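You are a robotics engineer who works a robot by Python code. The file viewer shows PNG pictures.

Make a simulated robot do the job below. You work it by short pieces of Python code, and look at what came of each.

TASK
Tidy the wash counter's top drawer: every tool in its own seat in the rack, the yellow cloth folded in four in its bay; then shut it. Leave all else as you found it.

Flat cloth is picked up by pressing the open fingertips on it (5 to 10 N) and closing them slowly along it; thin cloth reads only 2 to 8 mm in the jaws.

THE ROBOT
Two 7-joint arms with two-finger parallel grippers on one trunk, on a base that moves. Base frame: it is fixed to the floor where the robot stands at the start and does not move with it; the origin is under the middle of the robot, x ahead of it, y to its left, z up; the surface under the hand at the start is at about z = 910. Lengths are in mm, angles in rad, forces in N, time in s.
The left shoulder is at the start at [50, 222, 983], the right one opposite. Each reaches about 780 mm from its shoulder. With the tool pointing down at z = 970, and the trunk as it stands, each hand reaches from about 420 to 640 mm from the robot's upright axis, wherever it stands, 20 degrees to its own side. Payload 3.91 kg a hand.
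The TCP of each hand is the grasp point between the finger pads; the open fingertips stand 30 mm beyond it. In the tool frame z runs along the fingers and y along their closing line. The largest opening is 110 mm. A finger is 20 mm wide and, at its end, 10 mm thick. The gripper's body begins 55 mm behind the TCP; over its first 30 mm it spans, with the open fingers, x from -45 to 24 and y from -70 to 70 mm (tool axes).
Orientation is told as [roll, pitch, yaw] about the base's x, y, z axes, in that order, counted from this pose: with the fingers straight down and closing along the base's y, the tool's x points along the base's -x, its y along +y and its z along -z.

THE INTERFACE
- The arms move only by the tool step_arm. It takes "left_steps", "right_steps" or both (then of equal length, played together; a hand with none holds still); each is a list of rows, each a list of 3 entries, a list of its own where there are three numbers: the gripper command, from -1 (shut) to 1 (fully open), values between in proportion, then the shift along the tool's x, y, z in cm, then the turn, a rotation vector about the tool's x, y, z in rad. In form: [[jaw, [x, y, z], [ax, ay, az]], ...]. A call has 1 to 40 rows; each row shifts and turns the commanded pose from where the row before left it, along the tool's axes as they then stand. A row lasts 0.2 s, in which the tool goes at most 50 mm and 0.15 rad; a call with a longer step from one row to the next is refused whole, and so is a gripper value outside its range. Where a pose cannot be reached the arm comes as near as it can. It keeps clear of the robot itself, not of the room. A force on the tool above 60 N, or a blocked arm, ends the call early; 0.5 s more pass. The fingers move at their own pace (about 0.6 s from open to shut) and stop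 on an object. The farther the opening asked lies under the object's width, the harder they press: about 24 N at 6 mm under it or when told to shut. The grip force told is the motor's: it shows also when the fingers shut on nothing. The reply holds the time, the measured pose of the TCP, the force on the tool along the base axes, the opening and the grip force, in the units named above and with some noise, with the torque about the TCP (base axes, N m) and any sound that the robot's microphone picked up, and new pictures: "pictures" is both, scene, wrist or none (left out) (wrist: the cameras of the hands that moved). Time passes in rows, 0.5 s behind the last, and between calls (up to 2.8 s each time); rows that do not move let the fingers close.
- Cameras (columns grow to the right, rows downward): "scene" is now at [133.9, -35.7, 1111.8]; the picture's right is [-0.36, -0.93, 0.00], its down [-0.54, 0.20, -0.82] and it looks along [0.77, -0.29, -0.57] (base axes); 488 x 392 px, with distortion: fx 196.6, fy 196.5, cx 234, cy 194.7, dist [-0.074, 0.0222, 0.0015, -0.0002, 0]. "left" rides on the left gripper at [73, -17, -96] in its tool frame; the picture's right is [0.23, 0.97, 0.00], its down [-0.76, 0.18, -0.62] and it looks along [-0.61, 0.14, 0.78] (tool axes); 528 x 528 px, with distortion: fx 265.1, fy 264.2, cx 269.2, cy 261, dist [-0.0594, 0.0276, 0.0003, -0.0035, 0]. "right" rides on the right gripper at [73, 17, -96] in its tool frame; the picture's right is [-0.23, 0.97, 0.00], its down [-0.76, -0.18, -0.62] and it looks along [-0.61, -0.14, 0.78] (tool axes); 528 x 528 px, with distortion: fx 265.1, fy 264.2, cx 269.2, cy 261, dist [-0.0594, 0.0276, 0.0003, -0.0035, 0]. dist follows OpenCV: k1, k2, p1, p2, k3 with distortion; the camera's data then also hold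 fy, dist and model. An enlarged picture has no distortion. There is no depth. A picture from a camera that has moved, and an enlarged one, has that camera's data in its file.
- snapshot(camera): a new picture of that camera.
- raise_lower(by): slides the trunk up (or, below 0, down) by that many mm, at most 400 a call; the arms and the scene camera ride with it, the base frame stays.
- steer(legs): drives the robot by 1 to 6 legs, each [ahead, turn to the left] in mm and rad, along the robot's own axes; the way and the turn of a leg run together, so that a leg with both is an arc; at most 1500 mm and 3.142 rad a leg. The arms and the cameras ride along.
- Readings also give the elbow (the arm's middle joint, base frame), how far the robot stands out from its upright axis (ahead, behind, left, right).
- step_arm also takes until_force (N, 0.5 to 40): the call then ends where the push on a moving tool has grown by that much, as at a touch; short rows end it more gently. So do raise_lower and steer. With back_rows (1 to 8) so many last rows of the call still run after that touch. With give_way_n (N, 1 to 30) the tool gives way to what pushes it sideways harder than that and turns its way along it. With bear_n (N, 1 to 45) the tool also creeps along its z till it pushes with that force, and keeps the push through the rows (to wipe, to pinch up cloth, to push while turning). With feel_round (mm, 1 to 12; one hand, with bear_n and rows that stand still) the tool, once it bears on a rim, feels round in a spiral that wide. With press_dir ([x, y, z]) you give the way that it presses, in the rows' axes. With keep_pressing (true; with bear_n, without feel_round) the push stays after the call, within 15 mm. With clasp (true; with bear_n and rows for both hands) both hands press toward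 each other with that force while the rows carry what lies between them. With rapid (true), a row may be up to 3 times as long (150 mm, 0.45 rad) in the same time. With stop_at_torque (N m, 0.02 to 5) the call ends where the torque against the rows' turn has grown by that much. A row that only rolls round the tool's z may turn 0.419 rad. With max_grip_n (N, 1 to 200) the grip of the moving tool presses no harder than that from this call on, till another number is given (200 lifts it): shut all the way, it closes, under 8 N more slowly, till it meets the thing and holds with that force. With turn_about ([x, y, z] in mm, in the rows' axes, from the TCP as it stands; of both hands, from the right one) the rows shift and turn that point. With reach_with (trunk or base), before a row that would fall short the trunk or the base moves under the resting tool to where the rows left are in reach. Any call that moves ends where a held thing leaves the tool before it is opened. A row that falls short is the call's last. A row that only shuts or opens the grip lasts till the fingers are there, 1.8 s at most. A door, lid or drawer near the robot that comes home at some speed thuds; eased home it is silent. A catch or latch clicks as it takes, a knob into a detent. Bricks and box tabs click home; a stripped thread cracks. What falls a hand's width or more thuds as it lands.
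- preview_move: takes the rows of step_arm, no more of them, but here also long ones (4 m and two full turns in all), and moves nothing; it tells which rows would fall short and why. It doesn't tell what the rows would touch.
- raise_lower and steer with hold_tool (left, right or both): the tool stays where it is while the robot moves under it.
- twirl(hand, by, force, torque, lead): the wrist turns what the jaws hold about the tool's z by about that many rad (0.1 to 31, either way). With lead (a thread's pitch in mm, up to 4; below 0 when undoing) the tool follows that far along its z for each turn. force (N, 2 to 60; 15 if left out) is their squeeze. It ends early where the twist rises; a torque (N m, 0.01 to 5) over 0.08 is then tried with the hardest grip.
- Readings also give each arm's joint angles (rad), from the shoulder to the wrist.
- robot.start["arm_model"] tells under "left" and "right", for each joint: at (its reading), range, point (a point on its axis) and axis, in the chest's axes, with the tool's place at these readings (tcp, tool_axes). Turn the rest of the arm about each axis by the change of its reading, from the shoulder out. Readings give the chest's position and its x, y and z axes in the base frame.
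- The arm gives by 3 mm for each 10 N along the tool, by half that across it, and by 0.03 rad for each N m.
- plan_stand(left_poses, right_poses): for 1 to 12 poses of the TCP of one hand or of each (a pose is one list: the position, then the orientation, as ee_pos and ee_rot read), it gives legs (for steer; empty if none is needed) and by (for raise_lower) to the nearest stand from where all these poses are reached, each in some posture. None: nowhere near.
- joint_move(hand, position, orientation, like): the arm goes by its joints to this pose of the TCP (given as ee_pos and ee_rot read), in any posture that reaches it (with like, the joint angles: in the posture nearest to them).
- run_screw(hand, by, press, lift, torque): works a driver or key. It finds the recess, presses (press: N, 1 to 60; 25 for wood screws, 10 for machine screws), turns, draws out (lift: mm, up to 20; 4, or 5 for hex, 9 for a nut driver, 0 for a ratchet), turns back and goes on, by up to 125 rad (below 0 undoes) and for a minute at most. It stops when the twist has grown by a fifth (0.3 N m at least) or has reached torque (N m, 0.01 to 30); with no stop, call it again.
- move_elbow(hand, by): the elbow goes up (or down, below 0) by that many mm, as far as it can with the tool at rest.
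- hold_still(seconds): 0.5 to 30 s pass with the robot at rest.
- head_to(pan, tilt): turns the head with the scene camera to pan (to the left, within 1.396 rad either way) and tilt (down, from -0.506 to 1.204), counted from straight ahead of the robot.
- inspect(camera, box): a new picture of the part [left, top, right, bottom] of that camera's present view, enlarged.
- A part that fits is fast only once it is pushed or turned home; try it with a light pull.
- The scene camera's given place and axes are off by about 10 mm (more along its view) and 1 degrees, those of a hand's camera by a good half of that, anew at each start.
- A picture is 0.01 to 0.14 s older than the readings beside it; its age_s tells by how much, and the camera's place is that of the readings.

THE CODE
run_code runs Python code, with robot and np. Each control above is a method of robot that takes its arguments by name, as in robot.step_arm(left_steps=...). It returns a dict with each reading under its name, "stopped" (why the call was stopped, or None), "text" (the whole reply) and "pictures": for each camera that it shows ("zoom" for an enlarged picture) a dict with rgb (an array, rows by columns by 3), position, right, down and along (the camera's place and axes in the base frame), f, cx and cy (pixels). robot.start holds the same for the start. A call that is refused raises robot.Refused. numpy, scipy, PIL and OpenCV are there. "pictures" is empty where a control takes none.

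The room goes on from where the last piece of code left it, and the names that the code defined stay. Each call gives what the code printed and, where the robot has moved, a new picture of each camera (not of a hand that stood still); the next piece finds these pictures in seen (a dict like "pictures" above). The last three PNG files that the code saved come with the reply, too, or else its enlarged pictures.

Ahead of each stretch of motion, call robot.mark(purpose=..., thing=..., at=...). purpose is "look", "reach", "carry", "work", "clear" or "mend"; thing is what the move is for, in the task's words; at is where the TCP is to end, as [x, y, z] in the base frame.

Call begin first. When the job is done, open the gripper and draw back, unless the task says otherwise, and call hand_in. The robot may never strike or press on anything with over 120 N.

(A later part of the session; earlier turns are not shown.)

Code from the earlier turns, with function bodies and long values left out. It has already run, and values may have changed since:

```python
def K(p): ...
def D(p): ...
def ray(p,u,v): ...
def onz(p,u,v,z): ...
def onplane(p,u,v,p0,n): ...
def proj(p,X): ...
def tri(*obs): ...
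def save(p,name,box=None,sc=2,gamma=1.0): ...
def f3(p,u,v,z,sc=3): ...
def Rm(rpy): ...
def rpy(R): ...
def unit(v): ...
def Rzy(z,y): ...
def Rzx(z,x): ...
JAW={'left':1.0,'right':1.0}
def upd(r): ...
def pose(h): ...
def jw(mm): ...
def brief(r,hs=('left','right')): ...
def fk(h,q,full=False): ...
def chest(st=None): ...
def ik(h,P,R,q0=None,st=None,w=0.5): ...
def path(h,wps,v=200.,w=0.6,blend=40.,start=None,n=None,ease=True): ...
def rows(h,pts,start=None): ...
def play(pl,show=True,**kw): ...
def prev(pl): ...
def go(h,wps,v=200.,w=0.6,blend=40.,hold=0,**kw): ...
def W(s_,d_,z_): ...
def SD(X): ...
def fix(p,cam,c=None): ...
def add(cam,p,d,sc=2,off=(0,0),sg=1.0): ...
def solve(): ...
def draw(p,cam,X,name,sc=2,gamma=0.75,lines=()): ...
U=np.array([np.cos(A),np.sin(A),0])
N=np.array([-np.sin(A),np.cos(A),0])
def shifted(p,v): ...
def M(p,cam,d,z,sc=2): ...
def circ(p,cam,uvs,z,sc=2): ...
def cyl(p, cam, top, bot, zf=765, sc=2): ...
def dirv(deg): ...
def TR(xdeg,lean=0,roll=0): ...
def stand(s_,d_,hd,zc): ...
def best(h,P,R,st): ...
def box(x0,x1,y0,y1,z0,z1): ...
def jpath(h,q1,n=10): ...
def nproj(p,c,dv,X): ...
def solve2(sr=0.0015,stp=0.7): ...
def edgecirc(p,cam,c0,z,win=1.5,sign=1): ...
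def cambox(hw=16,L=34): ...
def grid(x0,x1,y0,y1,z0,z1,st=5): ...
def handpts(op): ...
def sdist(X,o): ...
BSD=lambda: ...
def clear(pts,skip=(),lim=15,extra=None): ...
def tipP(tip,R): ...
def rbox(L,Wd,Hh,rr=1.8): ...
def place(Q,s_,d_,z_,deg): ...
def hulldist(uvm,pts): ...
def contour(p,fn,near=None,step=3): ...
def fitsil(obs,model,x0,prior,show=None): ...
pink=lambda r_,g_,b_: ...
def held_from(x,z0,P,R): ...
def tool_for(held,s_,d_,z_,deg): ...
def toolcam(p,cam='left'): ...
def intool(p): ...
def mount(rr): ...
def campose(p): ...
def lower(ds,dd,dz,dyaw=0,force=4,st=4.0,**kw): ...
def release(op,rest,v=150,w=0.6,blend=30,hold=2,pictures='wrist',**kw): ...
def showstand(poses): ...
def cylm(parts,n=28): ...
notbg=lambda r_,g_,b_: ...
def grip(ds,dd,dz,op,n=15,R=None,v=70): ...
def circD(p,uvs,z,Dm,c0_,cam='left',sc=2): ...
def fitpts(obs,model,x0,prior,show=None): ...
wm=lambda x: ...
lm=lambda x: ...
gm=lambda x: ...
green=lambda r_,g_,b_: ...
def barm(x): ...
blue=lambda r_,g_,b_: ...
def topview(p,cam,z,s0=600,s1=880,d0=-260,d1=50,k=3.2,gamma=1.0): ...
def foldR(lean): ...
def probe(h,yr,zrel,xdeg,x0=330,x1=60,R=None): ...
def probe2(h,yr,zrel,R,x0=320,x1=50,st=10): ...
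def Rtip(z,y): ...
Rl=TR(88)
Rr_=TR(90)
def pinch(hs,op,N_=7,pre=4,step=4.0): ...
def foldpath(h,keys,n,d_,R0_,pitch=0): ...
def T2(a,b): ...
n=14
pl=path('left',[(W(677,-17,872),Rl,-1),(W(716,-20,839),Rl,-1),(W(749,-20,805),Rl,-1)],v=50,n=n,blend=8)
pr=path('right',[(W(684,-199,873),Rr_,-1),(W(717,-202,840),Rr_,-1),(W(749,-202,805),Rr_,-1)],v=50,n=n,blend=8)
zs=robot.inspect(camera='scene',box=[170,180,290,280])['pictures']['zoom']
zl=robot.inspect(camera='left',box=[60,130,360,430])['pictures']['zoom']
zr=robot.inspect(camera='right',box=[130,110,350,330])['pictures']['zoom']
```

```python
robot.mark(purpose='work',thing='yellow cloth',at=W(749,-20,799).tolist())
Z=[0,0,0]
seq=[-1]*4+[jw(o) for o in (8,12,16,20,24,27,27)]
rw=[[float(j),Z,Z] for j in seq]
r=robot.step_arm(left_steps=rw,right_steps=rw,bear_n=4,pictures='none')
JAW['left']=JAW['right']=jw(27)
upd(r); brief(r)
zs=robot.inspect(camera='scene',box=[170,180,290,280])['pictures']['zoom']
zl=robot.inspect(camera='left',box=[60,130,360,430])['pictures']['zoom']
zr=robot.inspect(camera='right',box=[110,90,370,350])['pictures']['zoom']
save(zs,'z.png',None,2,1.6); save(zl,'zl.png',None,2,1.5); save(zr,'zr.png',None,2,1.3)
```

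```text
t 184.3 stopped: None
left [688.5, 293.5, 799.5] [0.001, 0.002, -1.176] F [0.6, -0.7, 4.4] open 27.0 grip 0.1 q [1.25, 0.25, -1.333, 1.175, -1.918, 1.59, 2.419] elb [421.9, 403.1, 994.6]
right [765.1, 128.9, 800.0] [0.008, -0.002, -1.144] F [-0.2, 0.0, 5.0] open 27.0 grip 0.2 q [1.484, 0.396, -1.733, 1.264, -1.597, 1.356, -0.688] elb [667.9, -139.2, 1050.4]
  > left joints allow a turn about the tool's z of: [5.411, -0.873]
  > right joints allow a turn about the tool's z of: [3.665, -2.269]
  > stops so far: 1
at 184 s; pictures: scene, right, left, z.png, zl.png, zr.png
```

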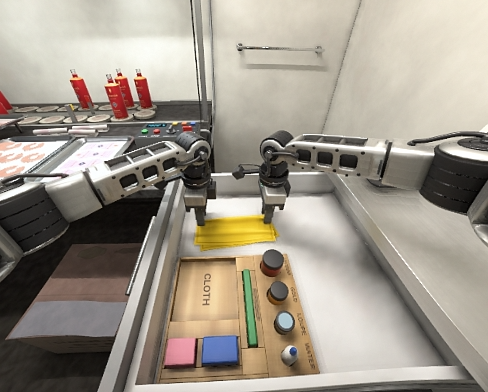

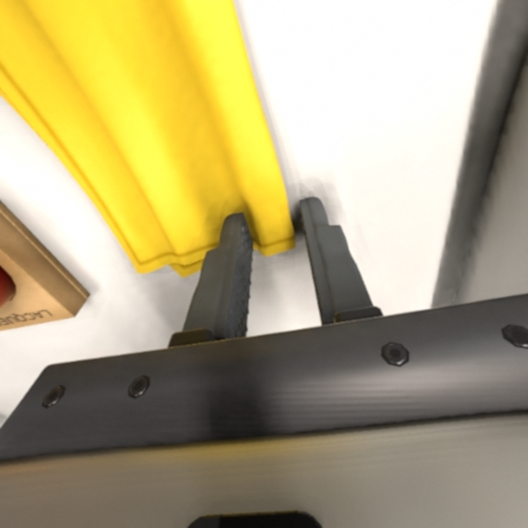

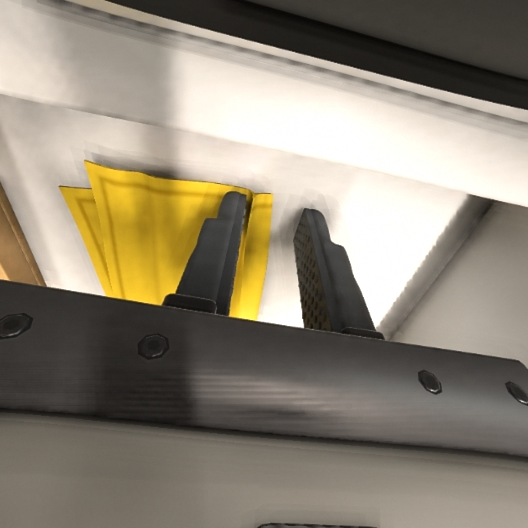

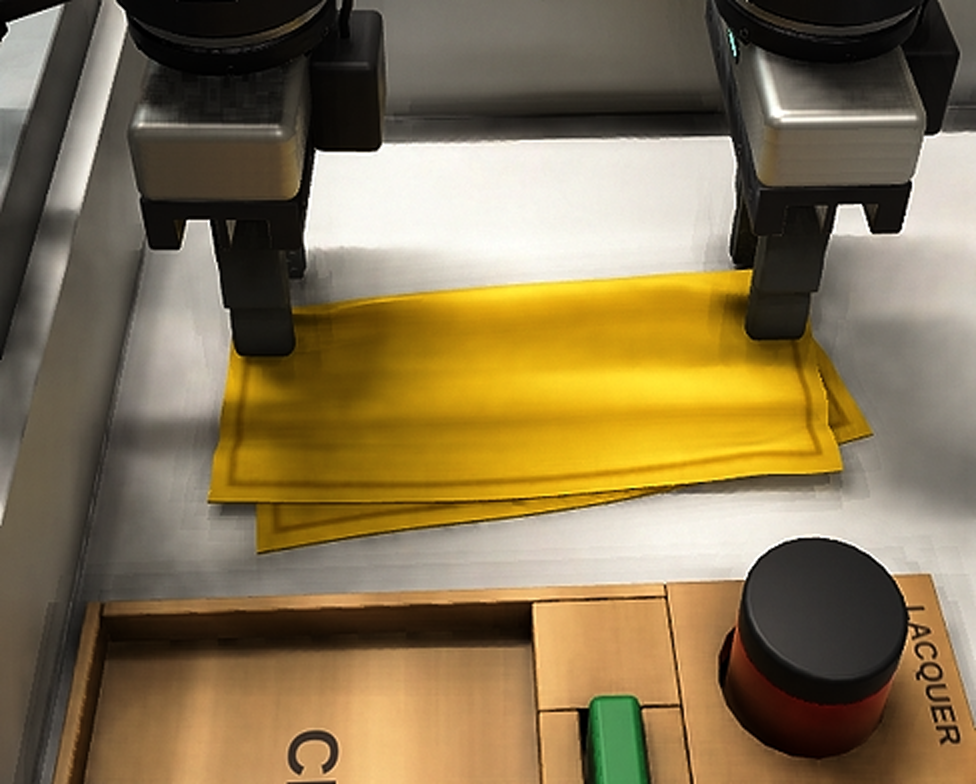

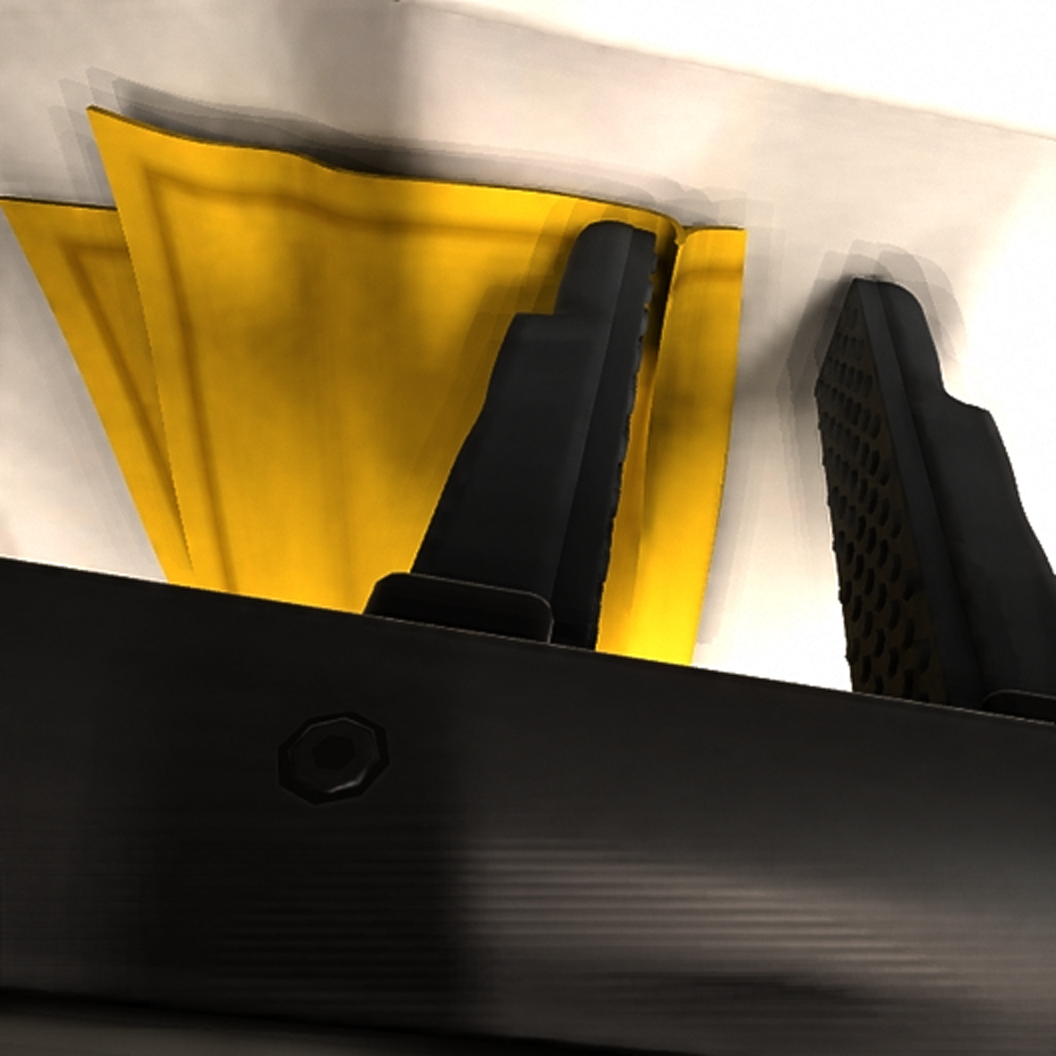

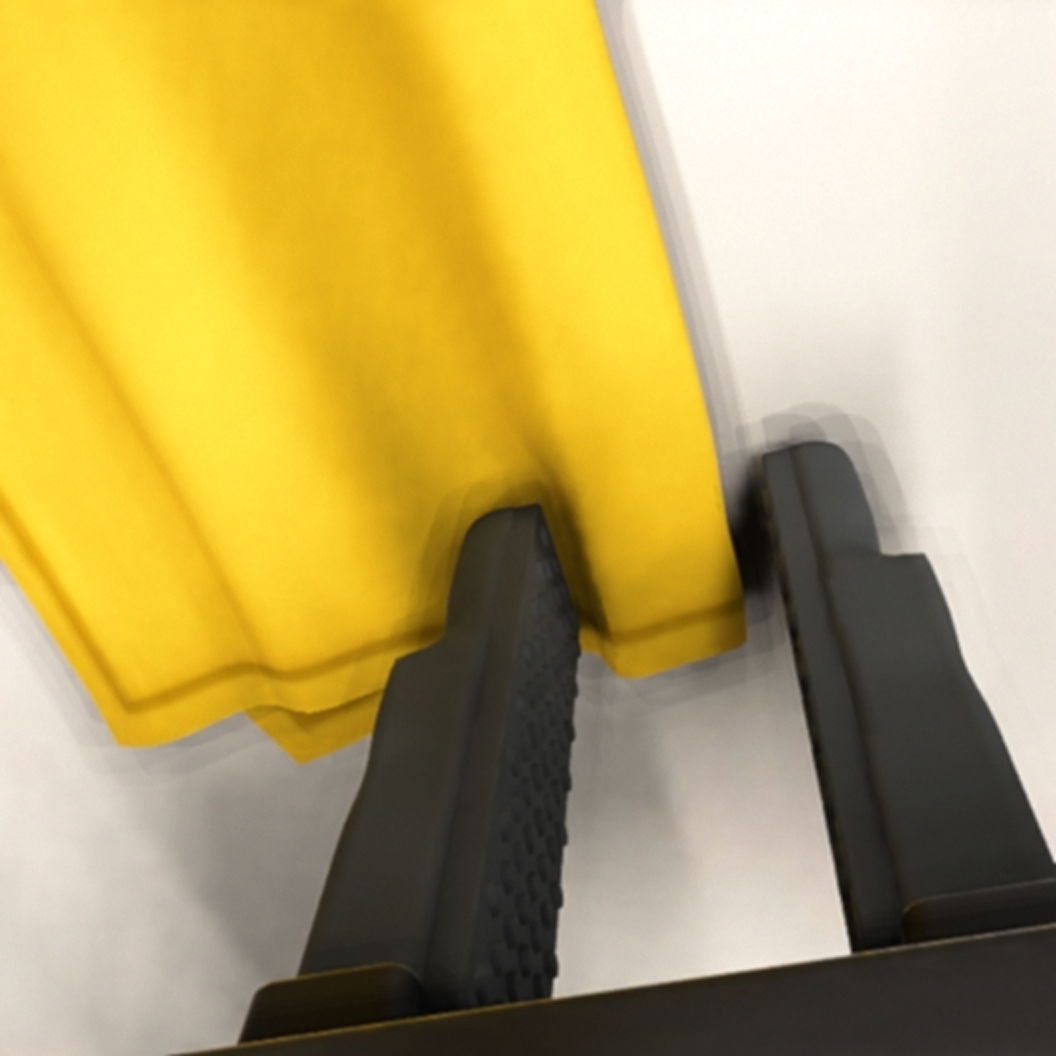

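```python
robot.mark(purpose='clear',thing='yellow cloth',at=W(749,-20,835).tolist())
n=4
pl=path('left',[(W(749,-20,835),Rl,jw(27))],v=60,n=n)
pr=path('right',[(W(749,-202,835),Rr_,jw(27))],v=60,n=n)
r=play({'left':pl,'right':pr},pictures='none')
zs=robot.inspect(camera='scene',box=[170,180,290,280])['pictures']['zoom']
zl=robot.inspect(camera='left',box=[90,110,340,360])['pictures']['zoom']
zr=robot.inspect(camera='right',box=[110,40,370,300])['pictures']['zoom']
save(zs,'z.png',None,2,1.6); save(zl,'zl.png',None,2,1.5); save(zr,'zr.png',None,2,1.6)
```

```text
t 185.6 stopped: None
left [689.3, 295.3, 833.6] [0.001, 0.002, -1.176] F [-0.1, 0.1, 0.4] open 27.1 grip 0.2 q [1.302, 0.262, -1.306, 1.21, -1.885, 1.655, 2.435] elb [424.6, 407.7, 1006.0]
right [764.7, 128.6, 832.3] [-0.002, -0.002, -1.144] F [0.4, -0.7, -0.3] open 27.1 grip 0.1 q [1.536, 0.408, -1.707, 1.288, -1.56, 1.419, -0.686] elb [672.7, -140.1, 1067.2]
  > left joints allow a turn about the tool's z of: [5.411, -0.524]
  > right joints allow a turn about the tool's z of: [3.665, -2.269]
  > stops so far: 1
at 186 s; pictures: scene, right, left, z.png, zl.png, zr.png
```

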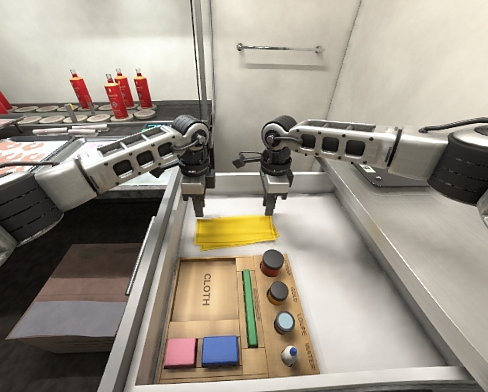

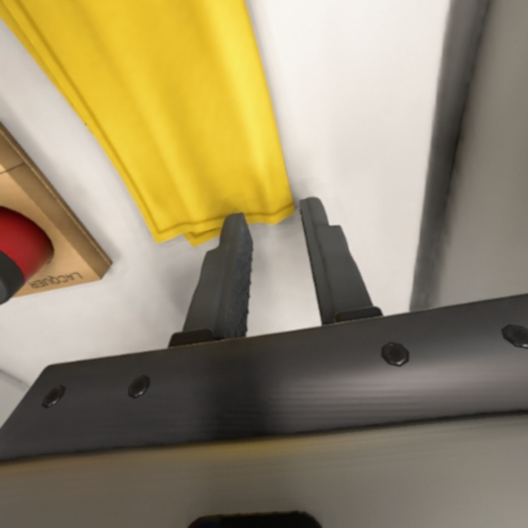

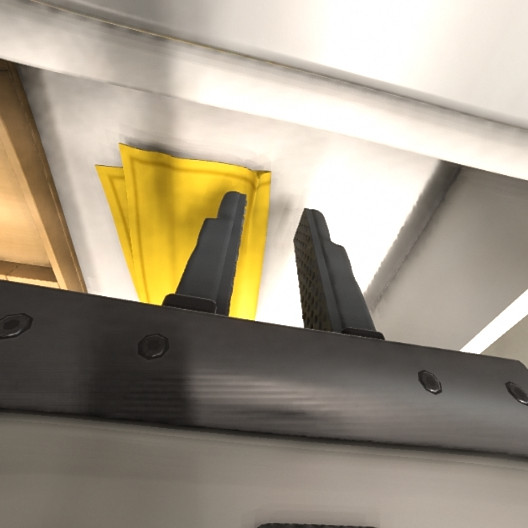

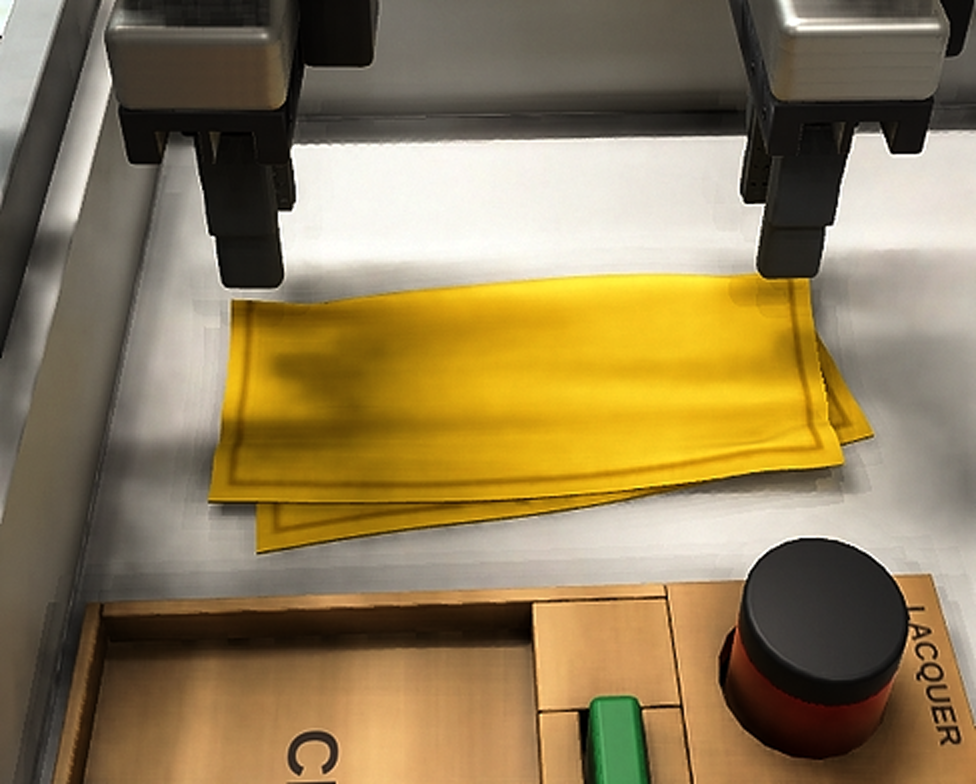

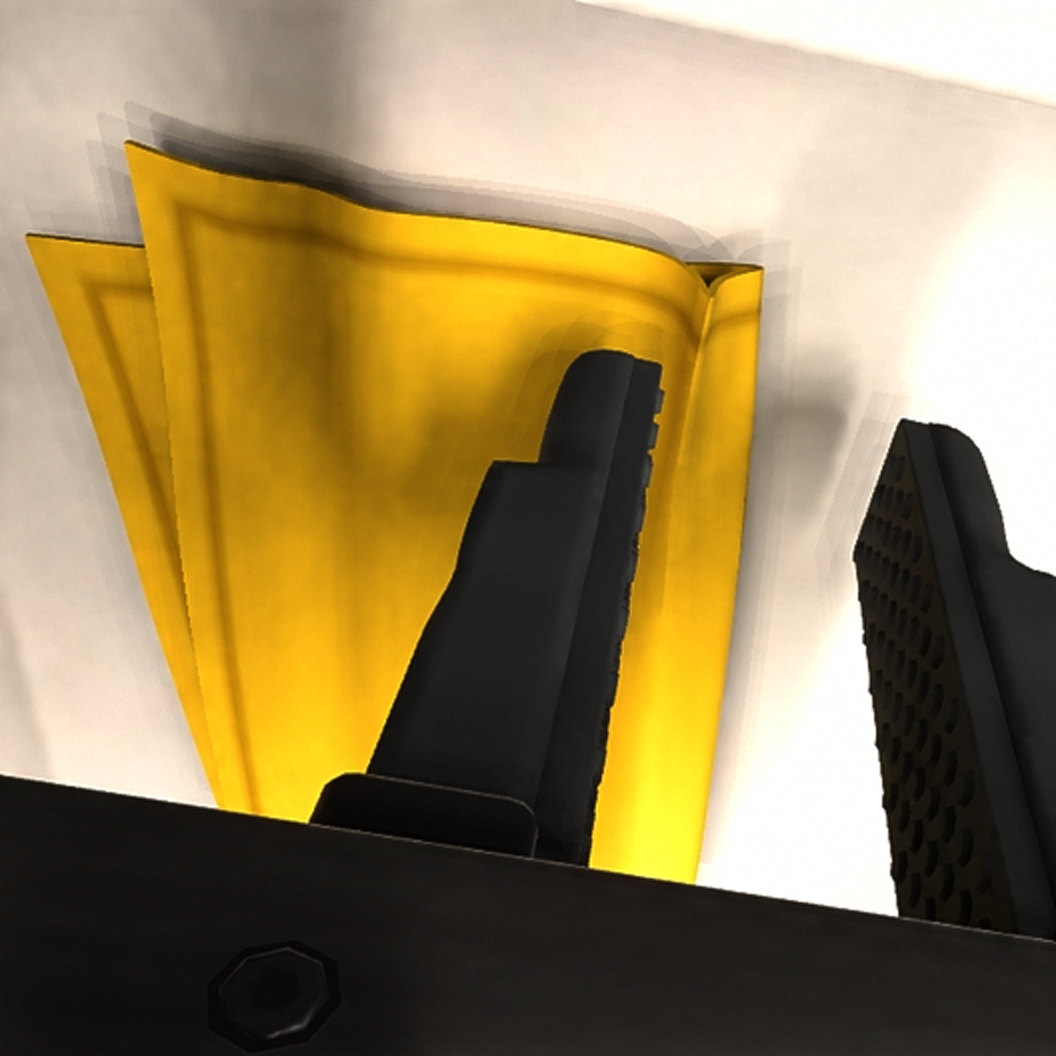

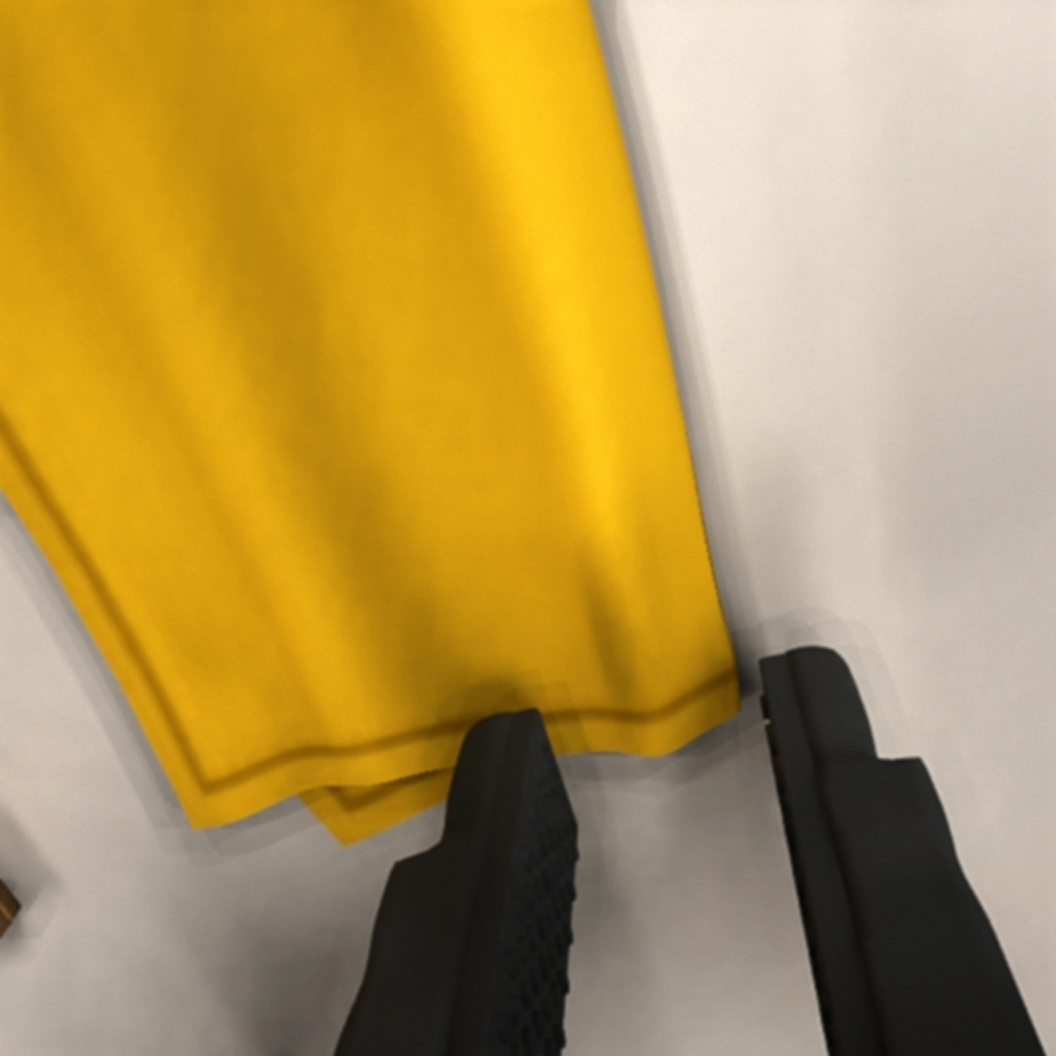

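```python
fs=fix(zs,'scene'); fl=fix(zl,'left')
for nm,a,b in [('topL',(208,501),(126,141)),('botL',(257,553),(27,235)),('ridgeL',(232,301),(711,295)),('foldL?',(232,301),(763,267))]:
    t=T2(a,b); print(nm,SD(t[0]).round(1),t[1])
for nm,a,b in [('topR',(843,465),(194,828)),('botR',(873,435),(345,845)),('foldR',(808,279),(739,710))]:
    t=tri((fs,a[0]/2,a[1]/2),(zr,b[0]/2,b[1]/2)); print(nm,SD(t[0]).round(1),t[1])
for zz in [767,772,777]:
    M(zl,'left',{'foldL':(763,267),'fold2':(697,880)},zz)
    M(zs,'scene',{'foldmid':(520,278),'topmid':(520,497),'botmid':(520,515)},zz)
z4=robot.inspect(camera='left',box=[230,150,290,210])['pictures']['zoom']
save(z4,'z4.png',None,2,1.8)
z5=robot.inspect(camera='scene',box=[185,208,285,256])['pictures']['zoom']
save(z5,'z5.png',None,3,2.0)
```

```text
topL [663.3  -9.  771. ] [0.4, 0.4]
botL [646.  -25.8 767.2] [0.5, 0.5]
ridgeL [740.3 -10.3 781.9] [0.4, 0.4]
foldL? [747.   -8.4 774.2] [0.1, 0.1]
topR [ 665.5 -213.6  776.2] [0.8, 0.8]
botR [ 684.8 -229.6  766.1] [0.9, 0.9]
foldR [ 763.1 -222.6  760.3] [1.7, 1.7]
foldL [747.5 -10.7 767. ]; fold2 [ 759.8 -143.7  767. ]; 
foldmid [ 762.3 -113.5  767. ]; topmid [ 664.1 -108.9  767. ]; botmid [ 657.1 -108.5  767. ]; 
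foldL [747.1  -9.  772. ]; fold2 [ 759.1 -137.7  772. ]; 
foldmid [ 757.5 -113.2  772. ]; topmid [ 660.5 -108.6  772. ]; botmid [ 653.6 -108.3  772. ]; 
foldL [746.7  -7.4 777. ]; fold2 [ 758.3 -131.7  777. ]; 
foldmid [ 752.7 -112.9  777. ]; topmid [ 656.9 -108.4  777. ]; botmid [ 650.1 -108.   777. ];
at 186 s; pictures: z4.png, z5.png
```

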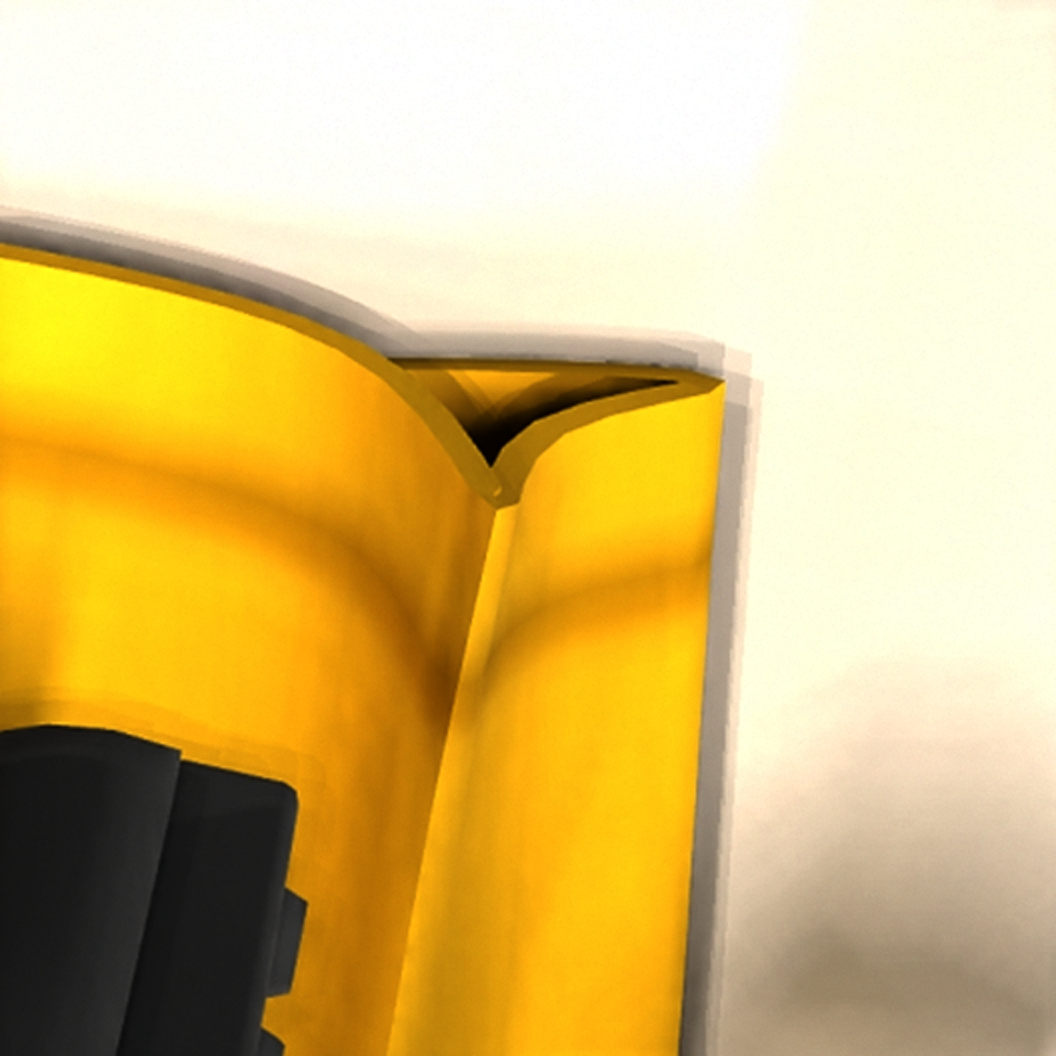

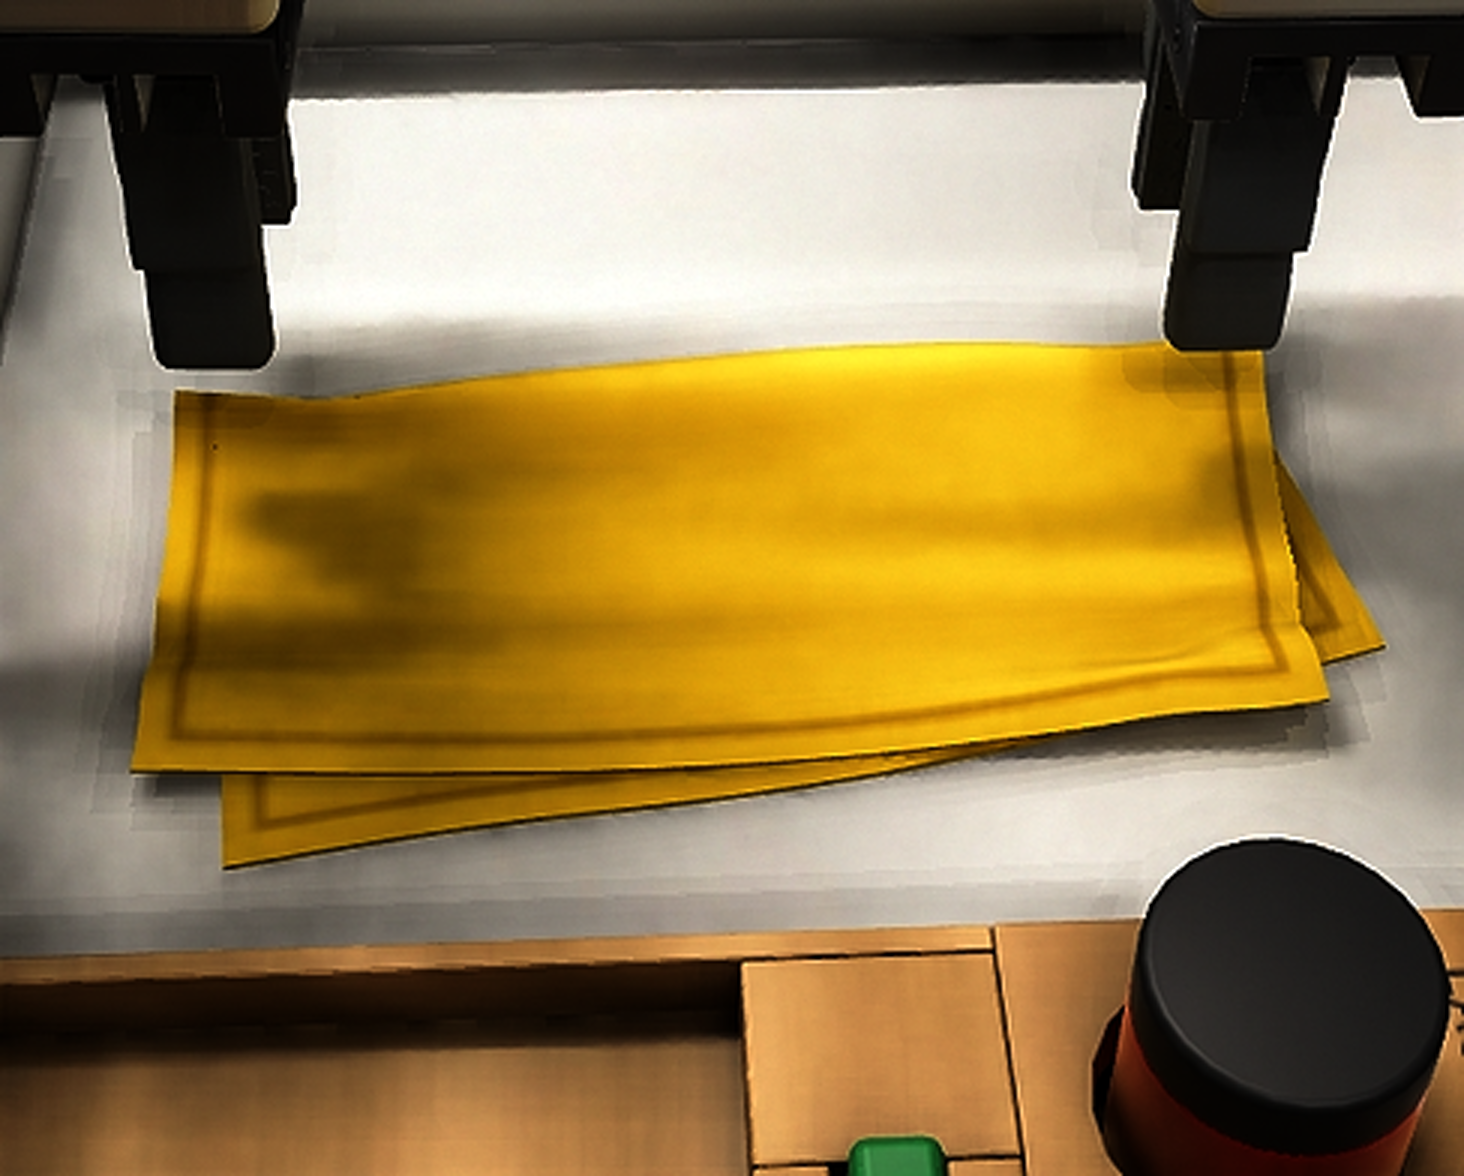

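```python
print([k for k in r.keys()])
print(r['text'][:2500])
z6=robot.inspect(camera='right',box=[140,170,320,270])['pictures']['zoom']
save(z6,'z6.png',None,3,2.2)
z7=robot.inspect(camera='scene',box=[250,208,285,248])['pictures']['zoom']
save(z7,'z7.png',None,2,2.0)
```

```text
['stopped', 'text', 'time', 'left_ee_pos', 'left_ee_rot', 'left_force', 'left_ft_torque', 'left_opening', 'left_finger_force', 'left_joint angles', 'left_elbow', 'right_ee_pos', 'right_ee_rot', 'right_force', 'right_ft_torque', 'right_opening', 'right_finger_force', 'right_joint angles', 'right_elbow', "left joints allow a turn about the tool's z of", "right joints allow a turn about the tool's z of", 'trunk travel left (down, up)', 'robot x, y, heading', 'stands out', 'chest position', 'chest axes', 'head pan, tilt', 'stops so far', 'pictures']
time: 185.6
left_ee_pos: [689.3, 295.3, 833.6]
left_ee_rot: [0.001, 0.002, -1.176]
left_force: [-0.1, 0.1, 0.4]
left_ft_torque: [0.02, 0.01, -0.01]
left_opening: 27.1
left_finger_force: 0.2
left_joint angles: [1.302, 0.262, -1.306, 1.21, -1.885, 1.655, 2.435]
left_elbow: [424.6, 407.7, 1006.0]
right_ee_pos: [764.7, 128.6, 832.3]
right_ee_rot: [-0.002, -0.002, -1.144]
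right_force: [0.4, -0.7, -0.3]
right_ft_torque: [0.0, 0.0, 0.03]
right_opening: 27.1
right_finger_force: 0.1
right_joint angles: [1.536, 0.408, -1.707, 1.288, -1.56, 1.419, -0.686]
right_elbow: [672.7, -140.1, 1067.2]
left joints allow a turn about the tool's z of: [5.411, -0.524]
right joints allow a turn about the tool's z of: [3.665, -2.269]
trunk travel left (down, up): [-320.0, 162.0]
robot x, y, heading: [234.9, 13.1, 0.428]
stands out: [584.0, 293.0, 351.0, 389.0]
chest position: [237.6, 13.2, 1078.6]
chest axes: [[0.9087, 0.4174, 0.0], [-0.4174, 0.9087, 0.0], [0.0, 0.0, 1.0]]
head pan, tilt: [-0.03, 0.723]
stops so far: 1
at 186 s; pictures: z6.png, z7.png
```

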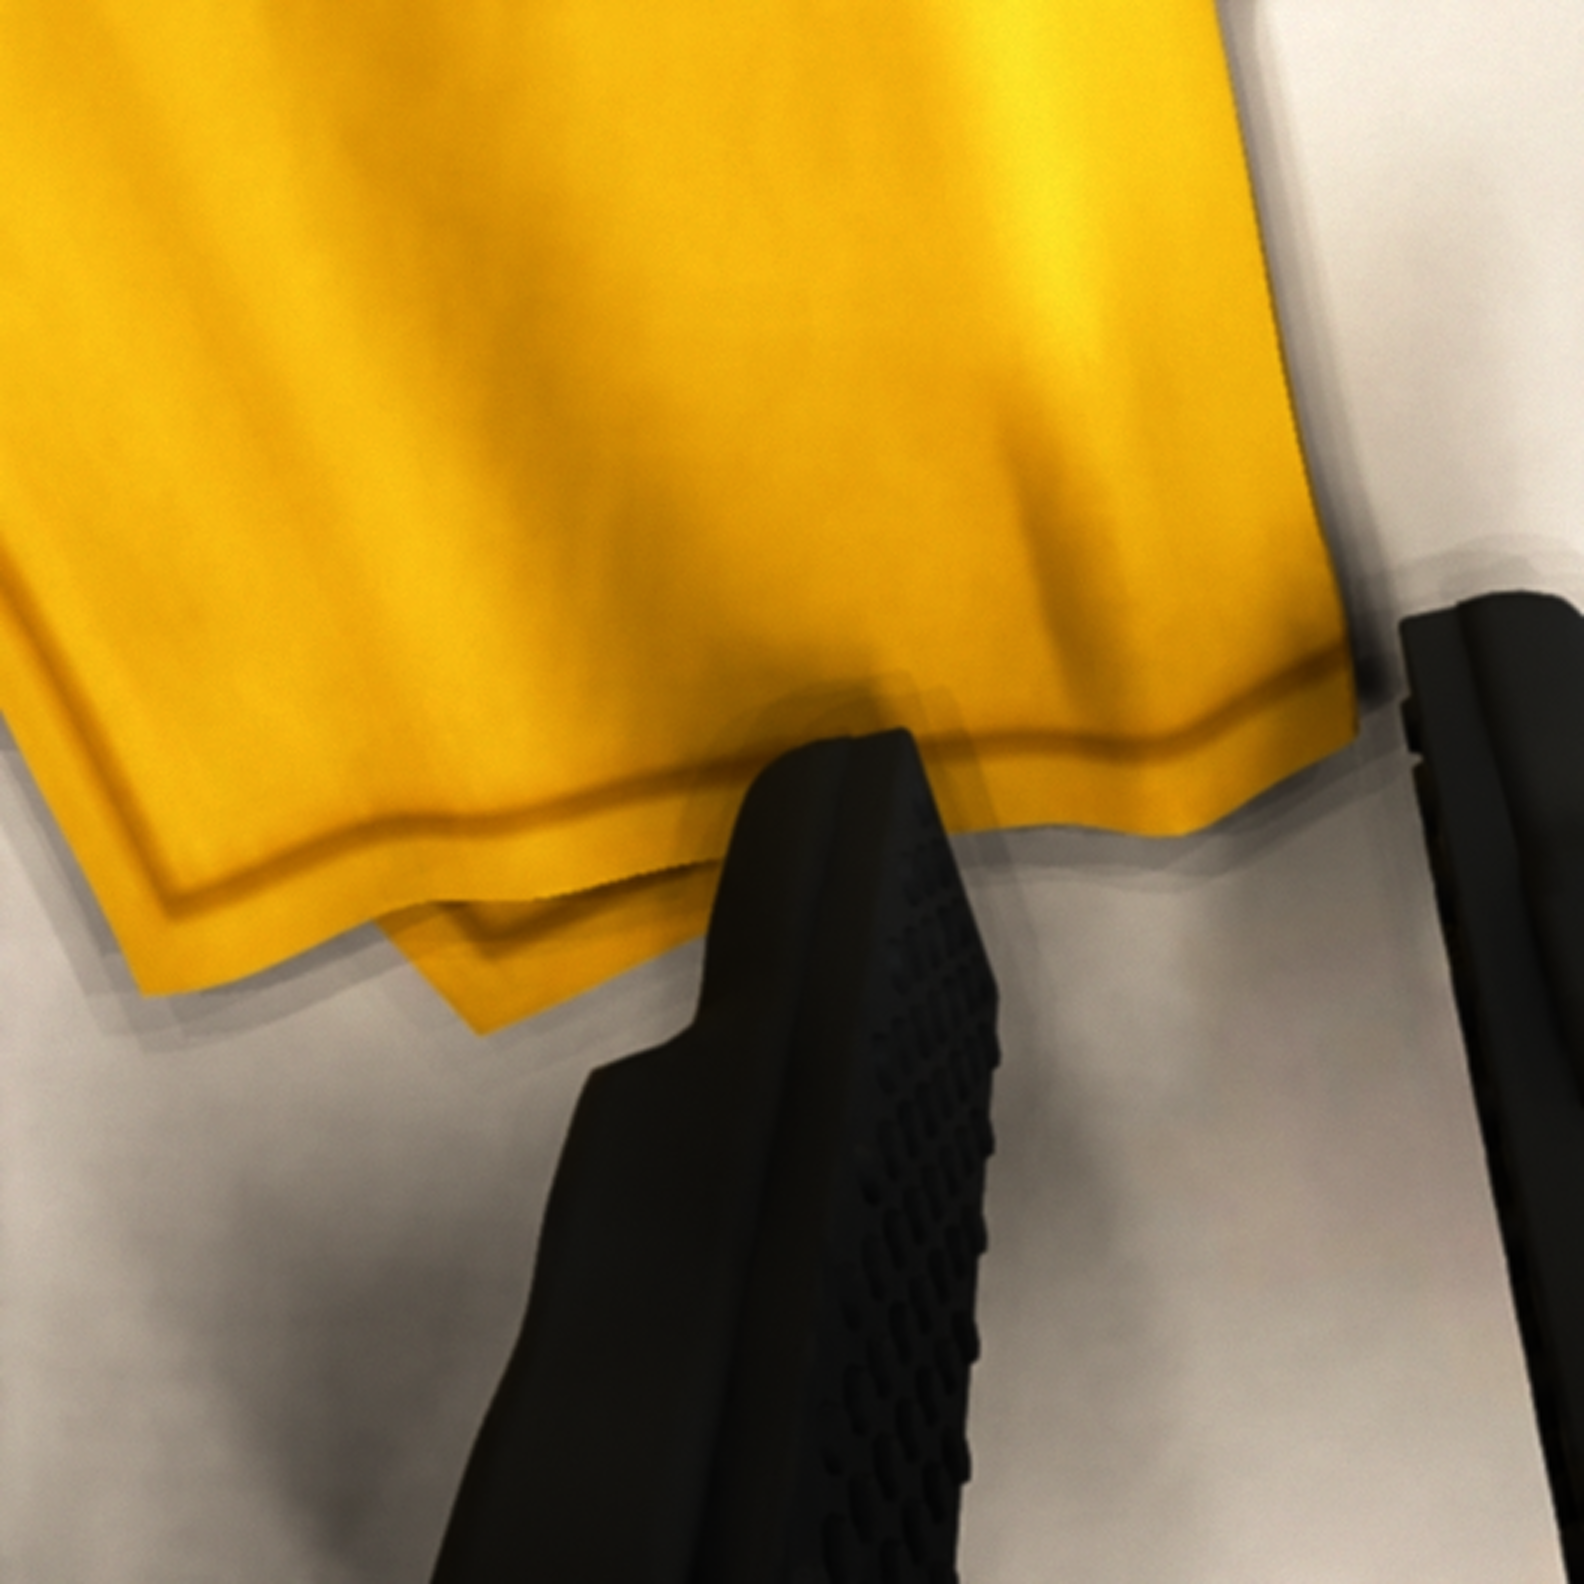

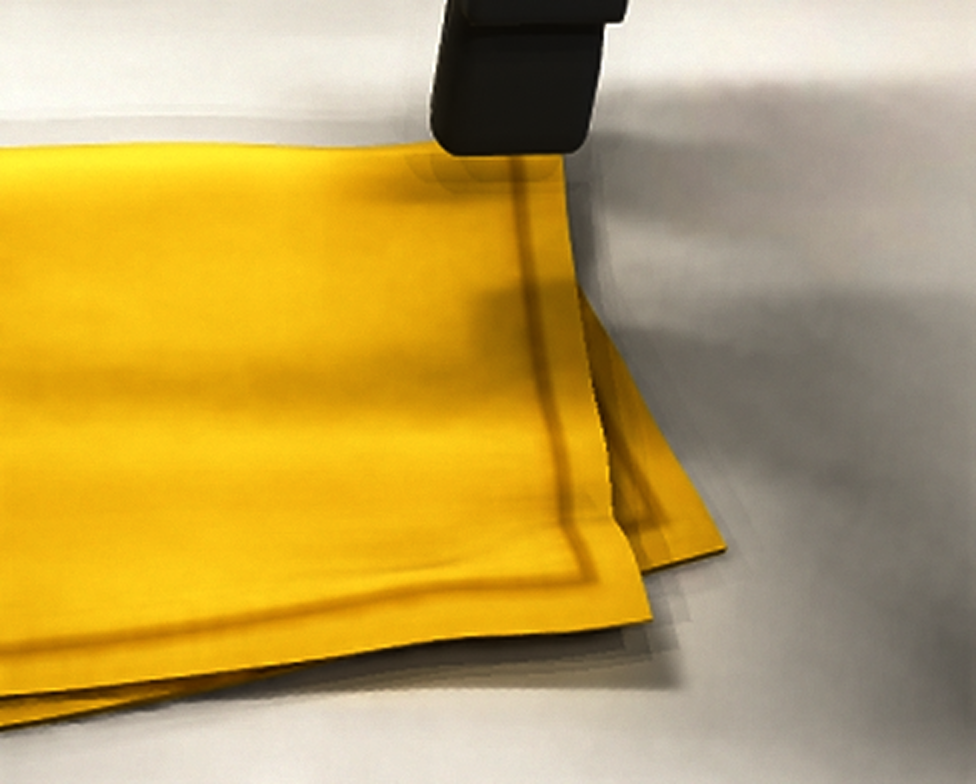

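```python
from scipy.spatial.transform import Rotation as Rot
def tiltR(R,near_lower_mm,span):
    # turn about tool x so that the finger on the robot's side is lower
    best=None
    for sg in (1,-1):
        R2=R@Rot.from_rotvec([sg*near_lower_mm/span,0,0]).as_matrix()
        y=R2[:,1]; y=y if y@U>0 else -y
        if (y[2]>0)==(near_lower_mm>0): best=R2
    return best
Rs=tiltR(TR(84.8),0.9,72)
# tip centre at (712,-11)
Pc=W(712,-11,775)-Rs[:,2]*30
print(SD(Pc))
robot.mark(purpose='mend',thing='yellow cloth',at=(Pc-np.array([0,0,6])).tolist())
pl=path('left',[(Pc+np.array([0,0,20]),Rs,jw(62)),(Pc,Rs,jw(62))],v=70,blend=6,n=7)
for a in pl: print(SD(a[0]).round(0),round(a[2],2))
prev({'left':pl})
r=play({'left':pl},pictures='none')
zl=robot.inspect(camera='left',box=[130,130,400,400])['pictures']['zoom']
save(zl,'zl.png',None,2,1.5)
```

```text
[711.6 -11.  805. ]
[744. -18. 832.] -0.41
[734. -16. 830.] -0.24
[723. -14. 828.] -0.07
[714. -11. 825.] 0.1
[712. -11. 816.] 0.13
[712. -11. 808.] 0.13
[712. -11. 805.] 0.13
7 rows: every row is in reach
t 187.4 stopped: None
left [650.1, 287.5, 804.1] [0.014, -0.007, -1.229] F [-0.2, -0.5, 0.2] open 62.2 grip 0.0 q [1.216, 0.372, -1.332, 1.435, -1.918, 1.613, 2.496] elb [396.3, 432.3, 985.8]
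  > left joints allow a turn about the tool's z of: [5.411, -0.524]
  > stops so far: 1
at 187 s; pictures: scene, left, zl.png
```

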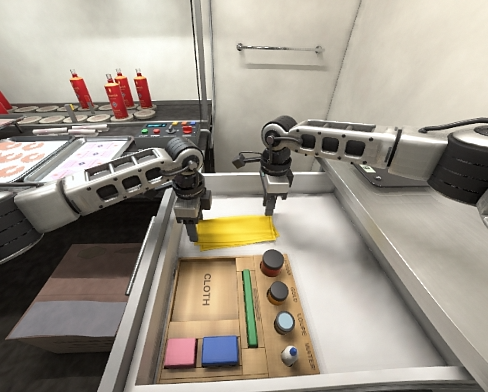

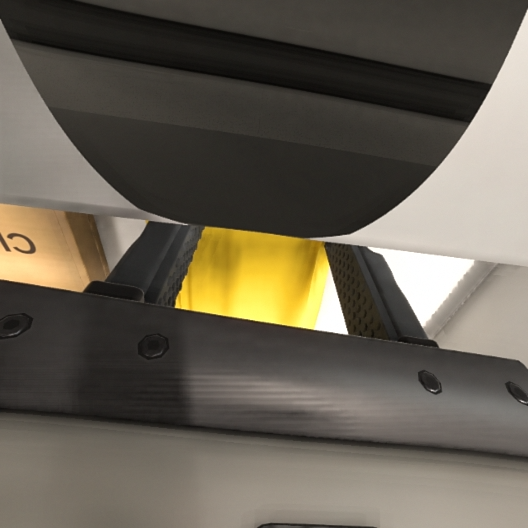

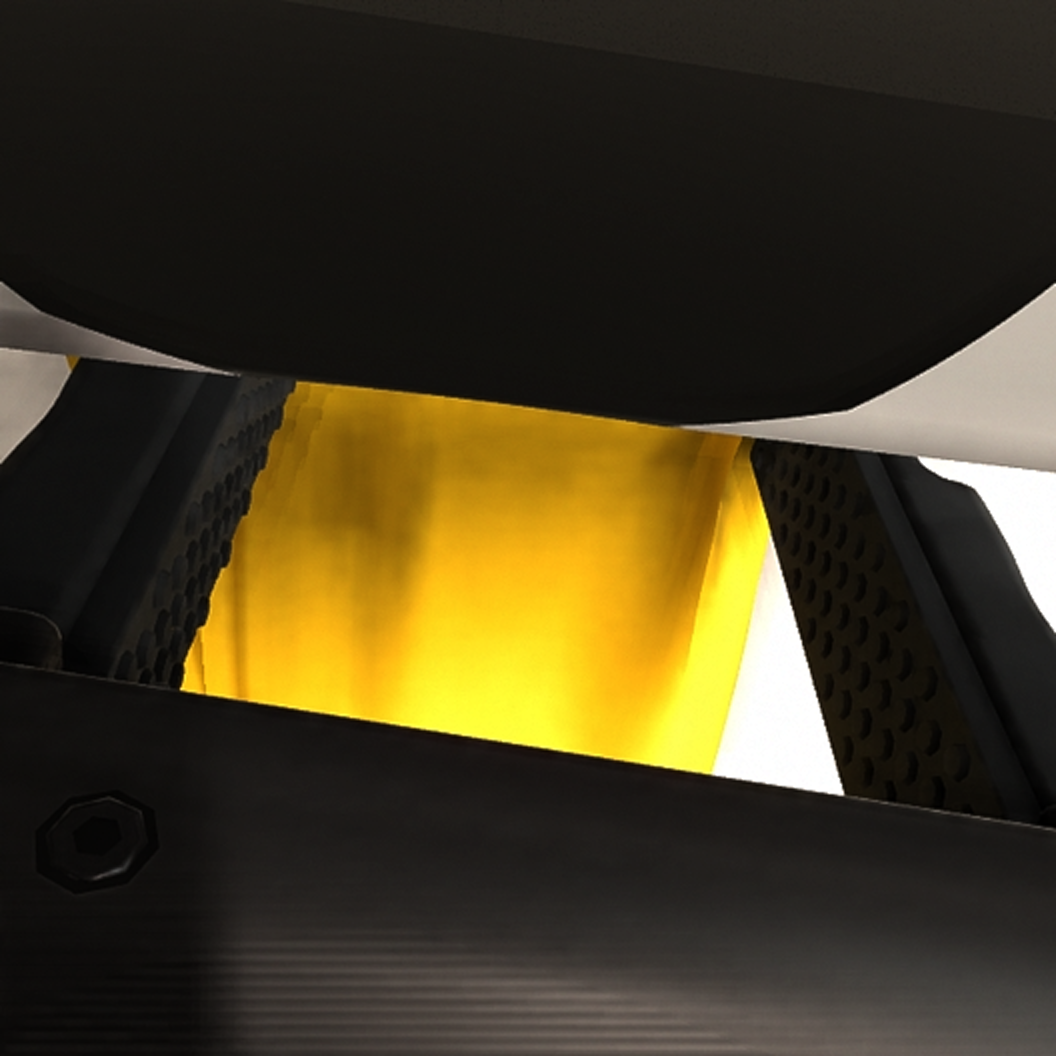

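```python
rw=[[float(jw(62)),Z,Z]]*6
r=robot.step_arm(left_steps=rw,bear_n=7,pictures='none')
upd(r); brief(r,('left',))
tq=np.array(r['left_ft_torque']); print('torque U,N',tq@U,tq@N)
print([l for l in r['text'].split('\n') if 'mean' in l or 'torque' in l])
zs=robot.inspect(camera='scene',box=[170,190,250,270])['pictures']['zoom']
save(zs,'z.png',None,2,1.7)
```

```text
t 188.8 stopped: None
left [650.9, 287.3, 799.8] [0.009, -0.007, -1.228] F [-2.4, 0.0, 5.5] open 62.2 grip 0.5 q [1.21, 0.368, -1.333, 1.422, -1.922, 1.604, 2.487] elb [396.3, 429.2, 985.0]
  > left joints allow a turn about the tool's z of: [5.411, -0.524]
  > stops so far: 1
torque U,N -0.030908372408501725 0.12427659681153717
['left_mean force: [-0.72, 0.51, 4.86]', 'left_ft_torque: [-0.08, 0.1, -0.07]', 'right_mean force: [0.11, 0.03, -0.14]', 'right_ft_torque: [-0.01, 0.02, -0.01]']
at 189 s; pictures: scene, left, z.png
```

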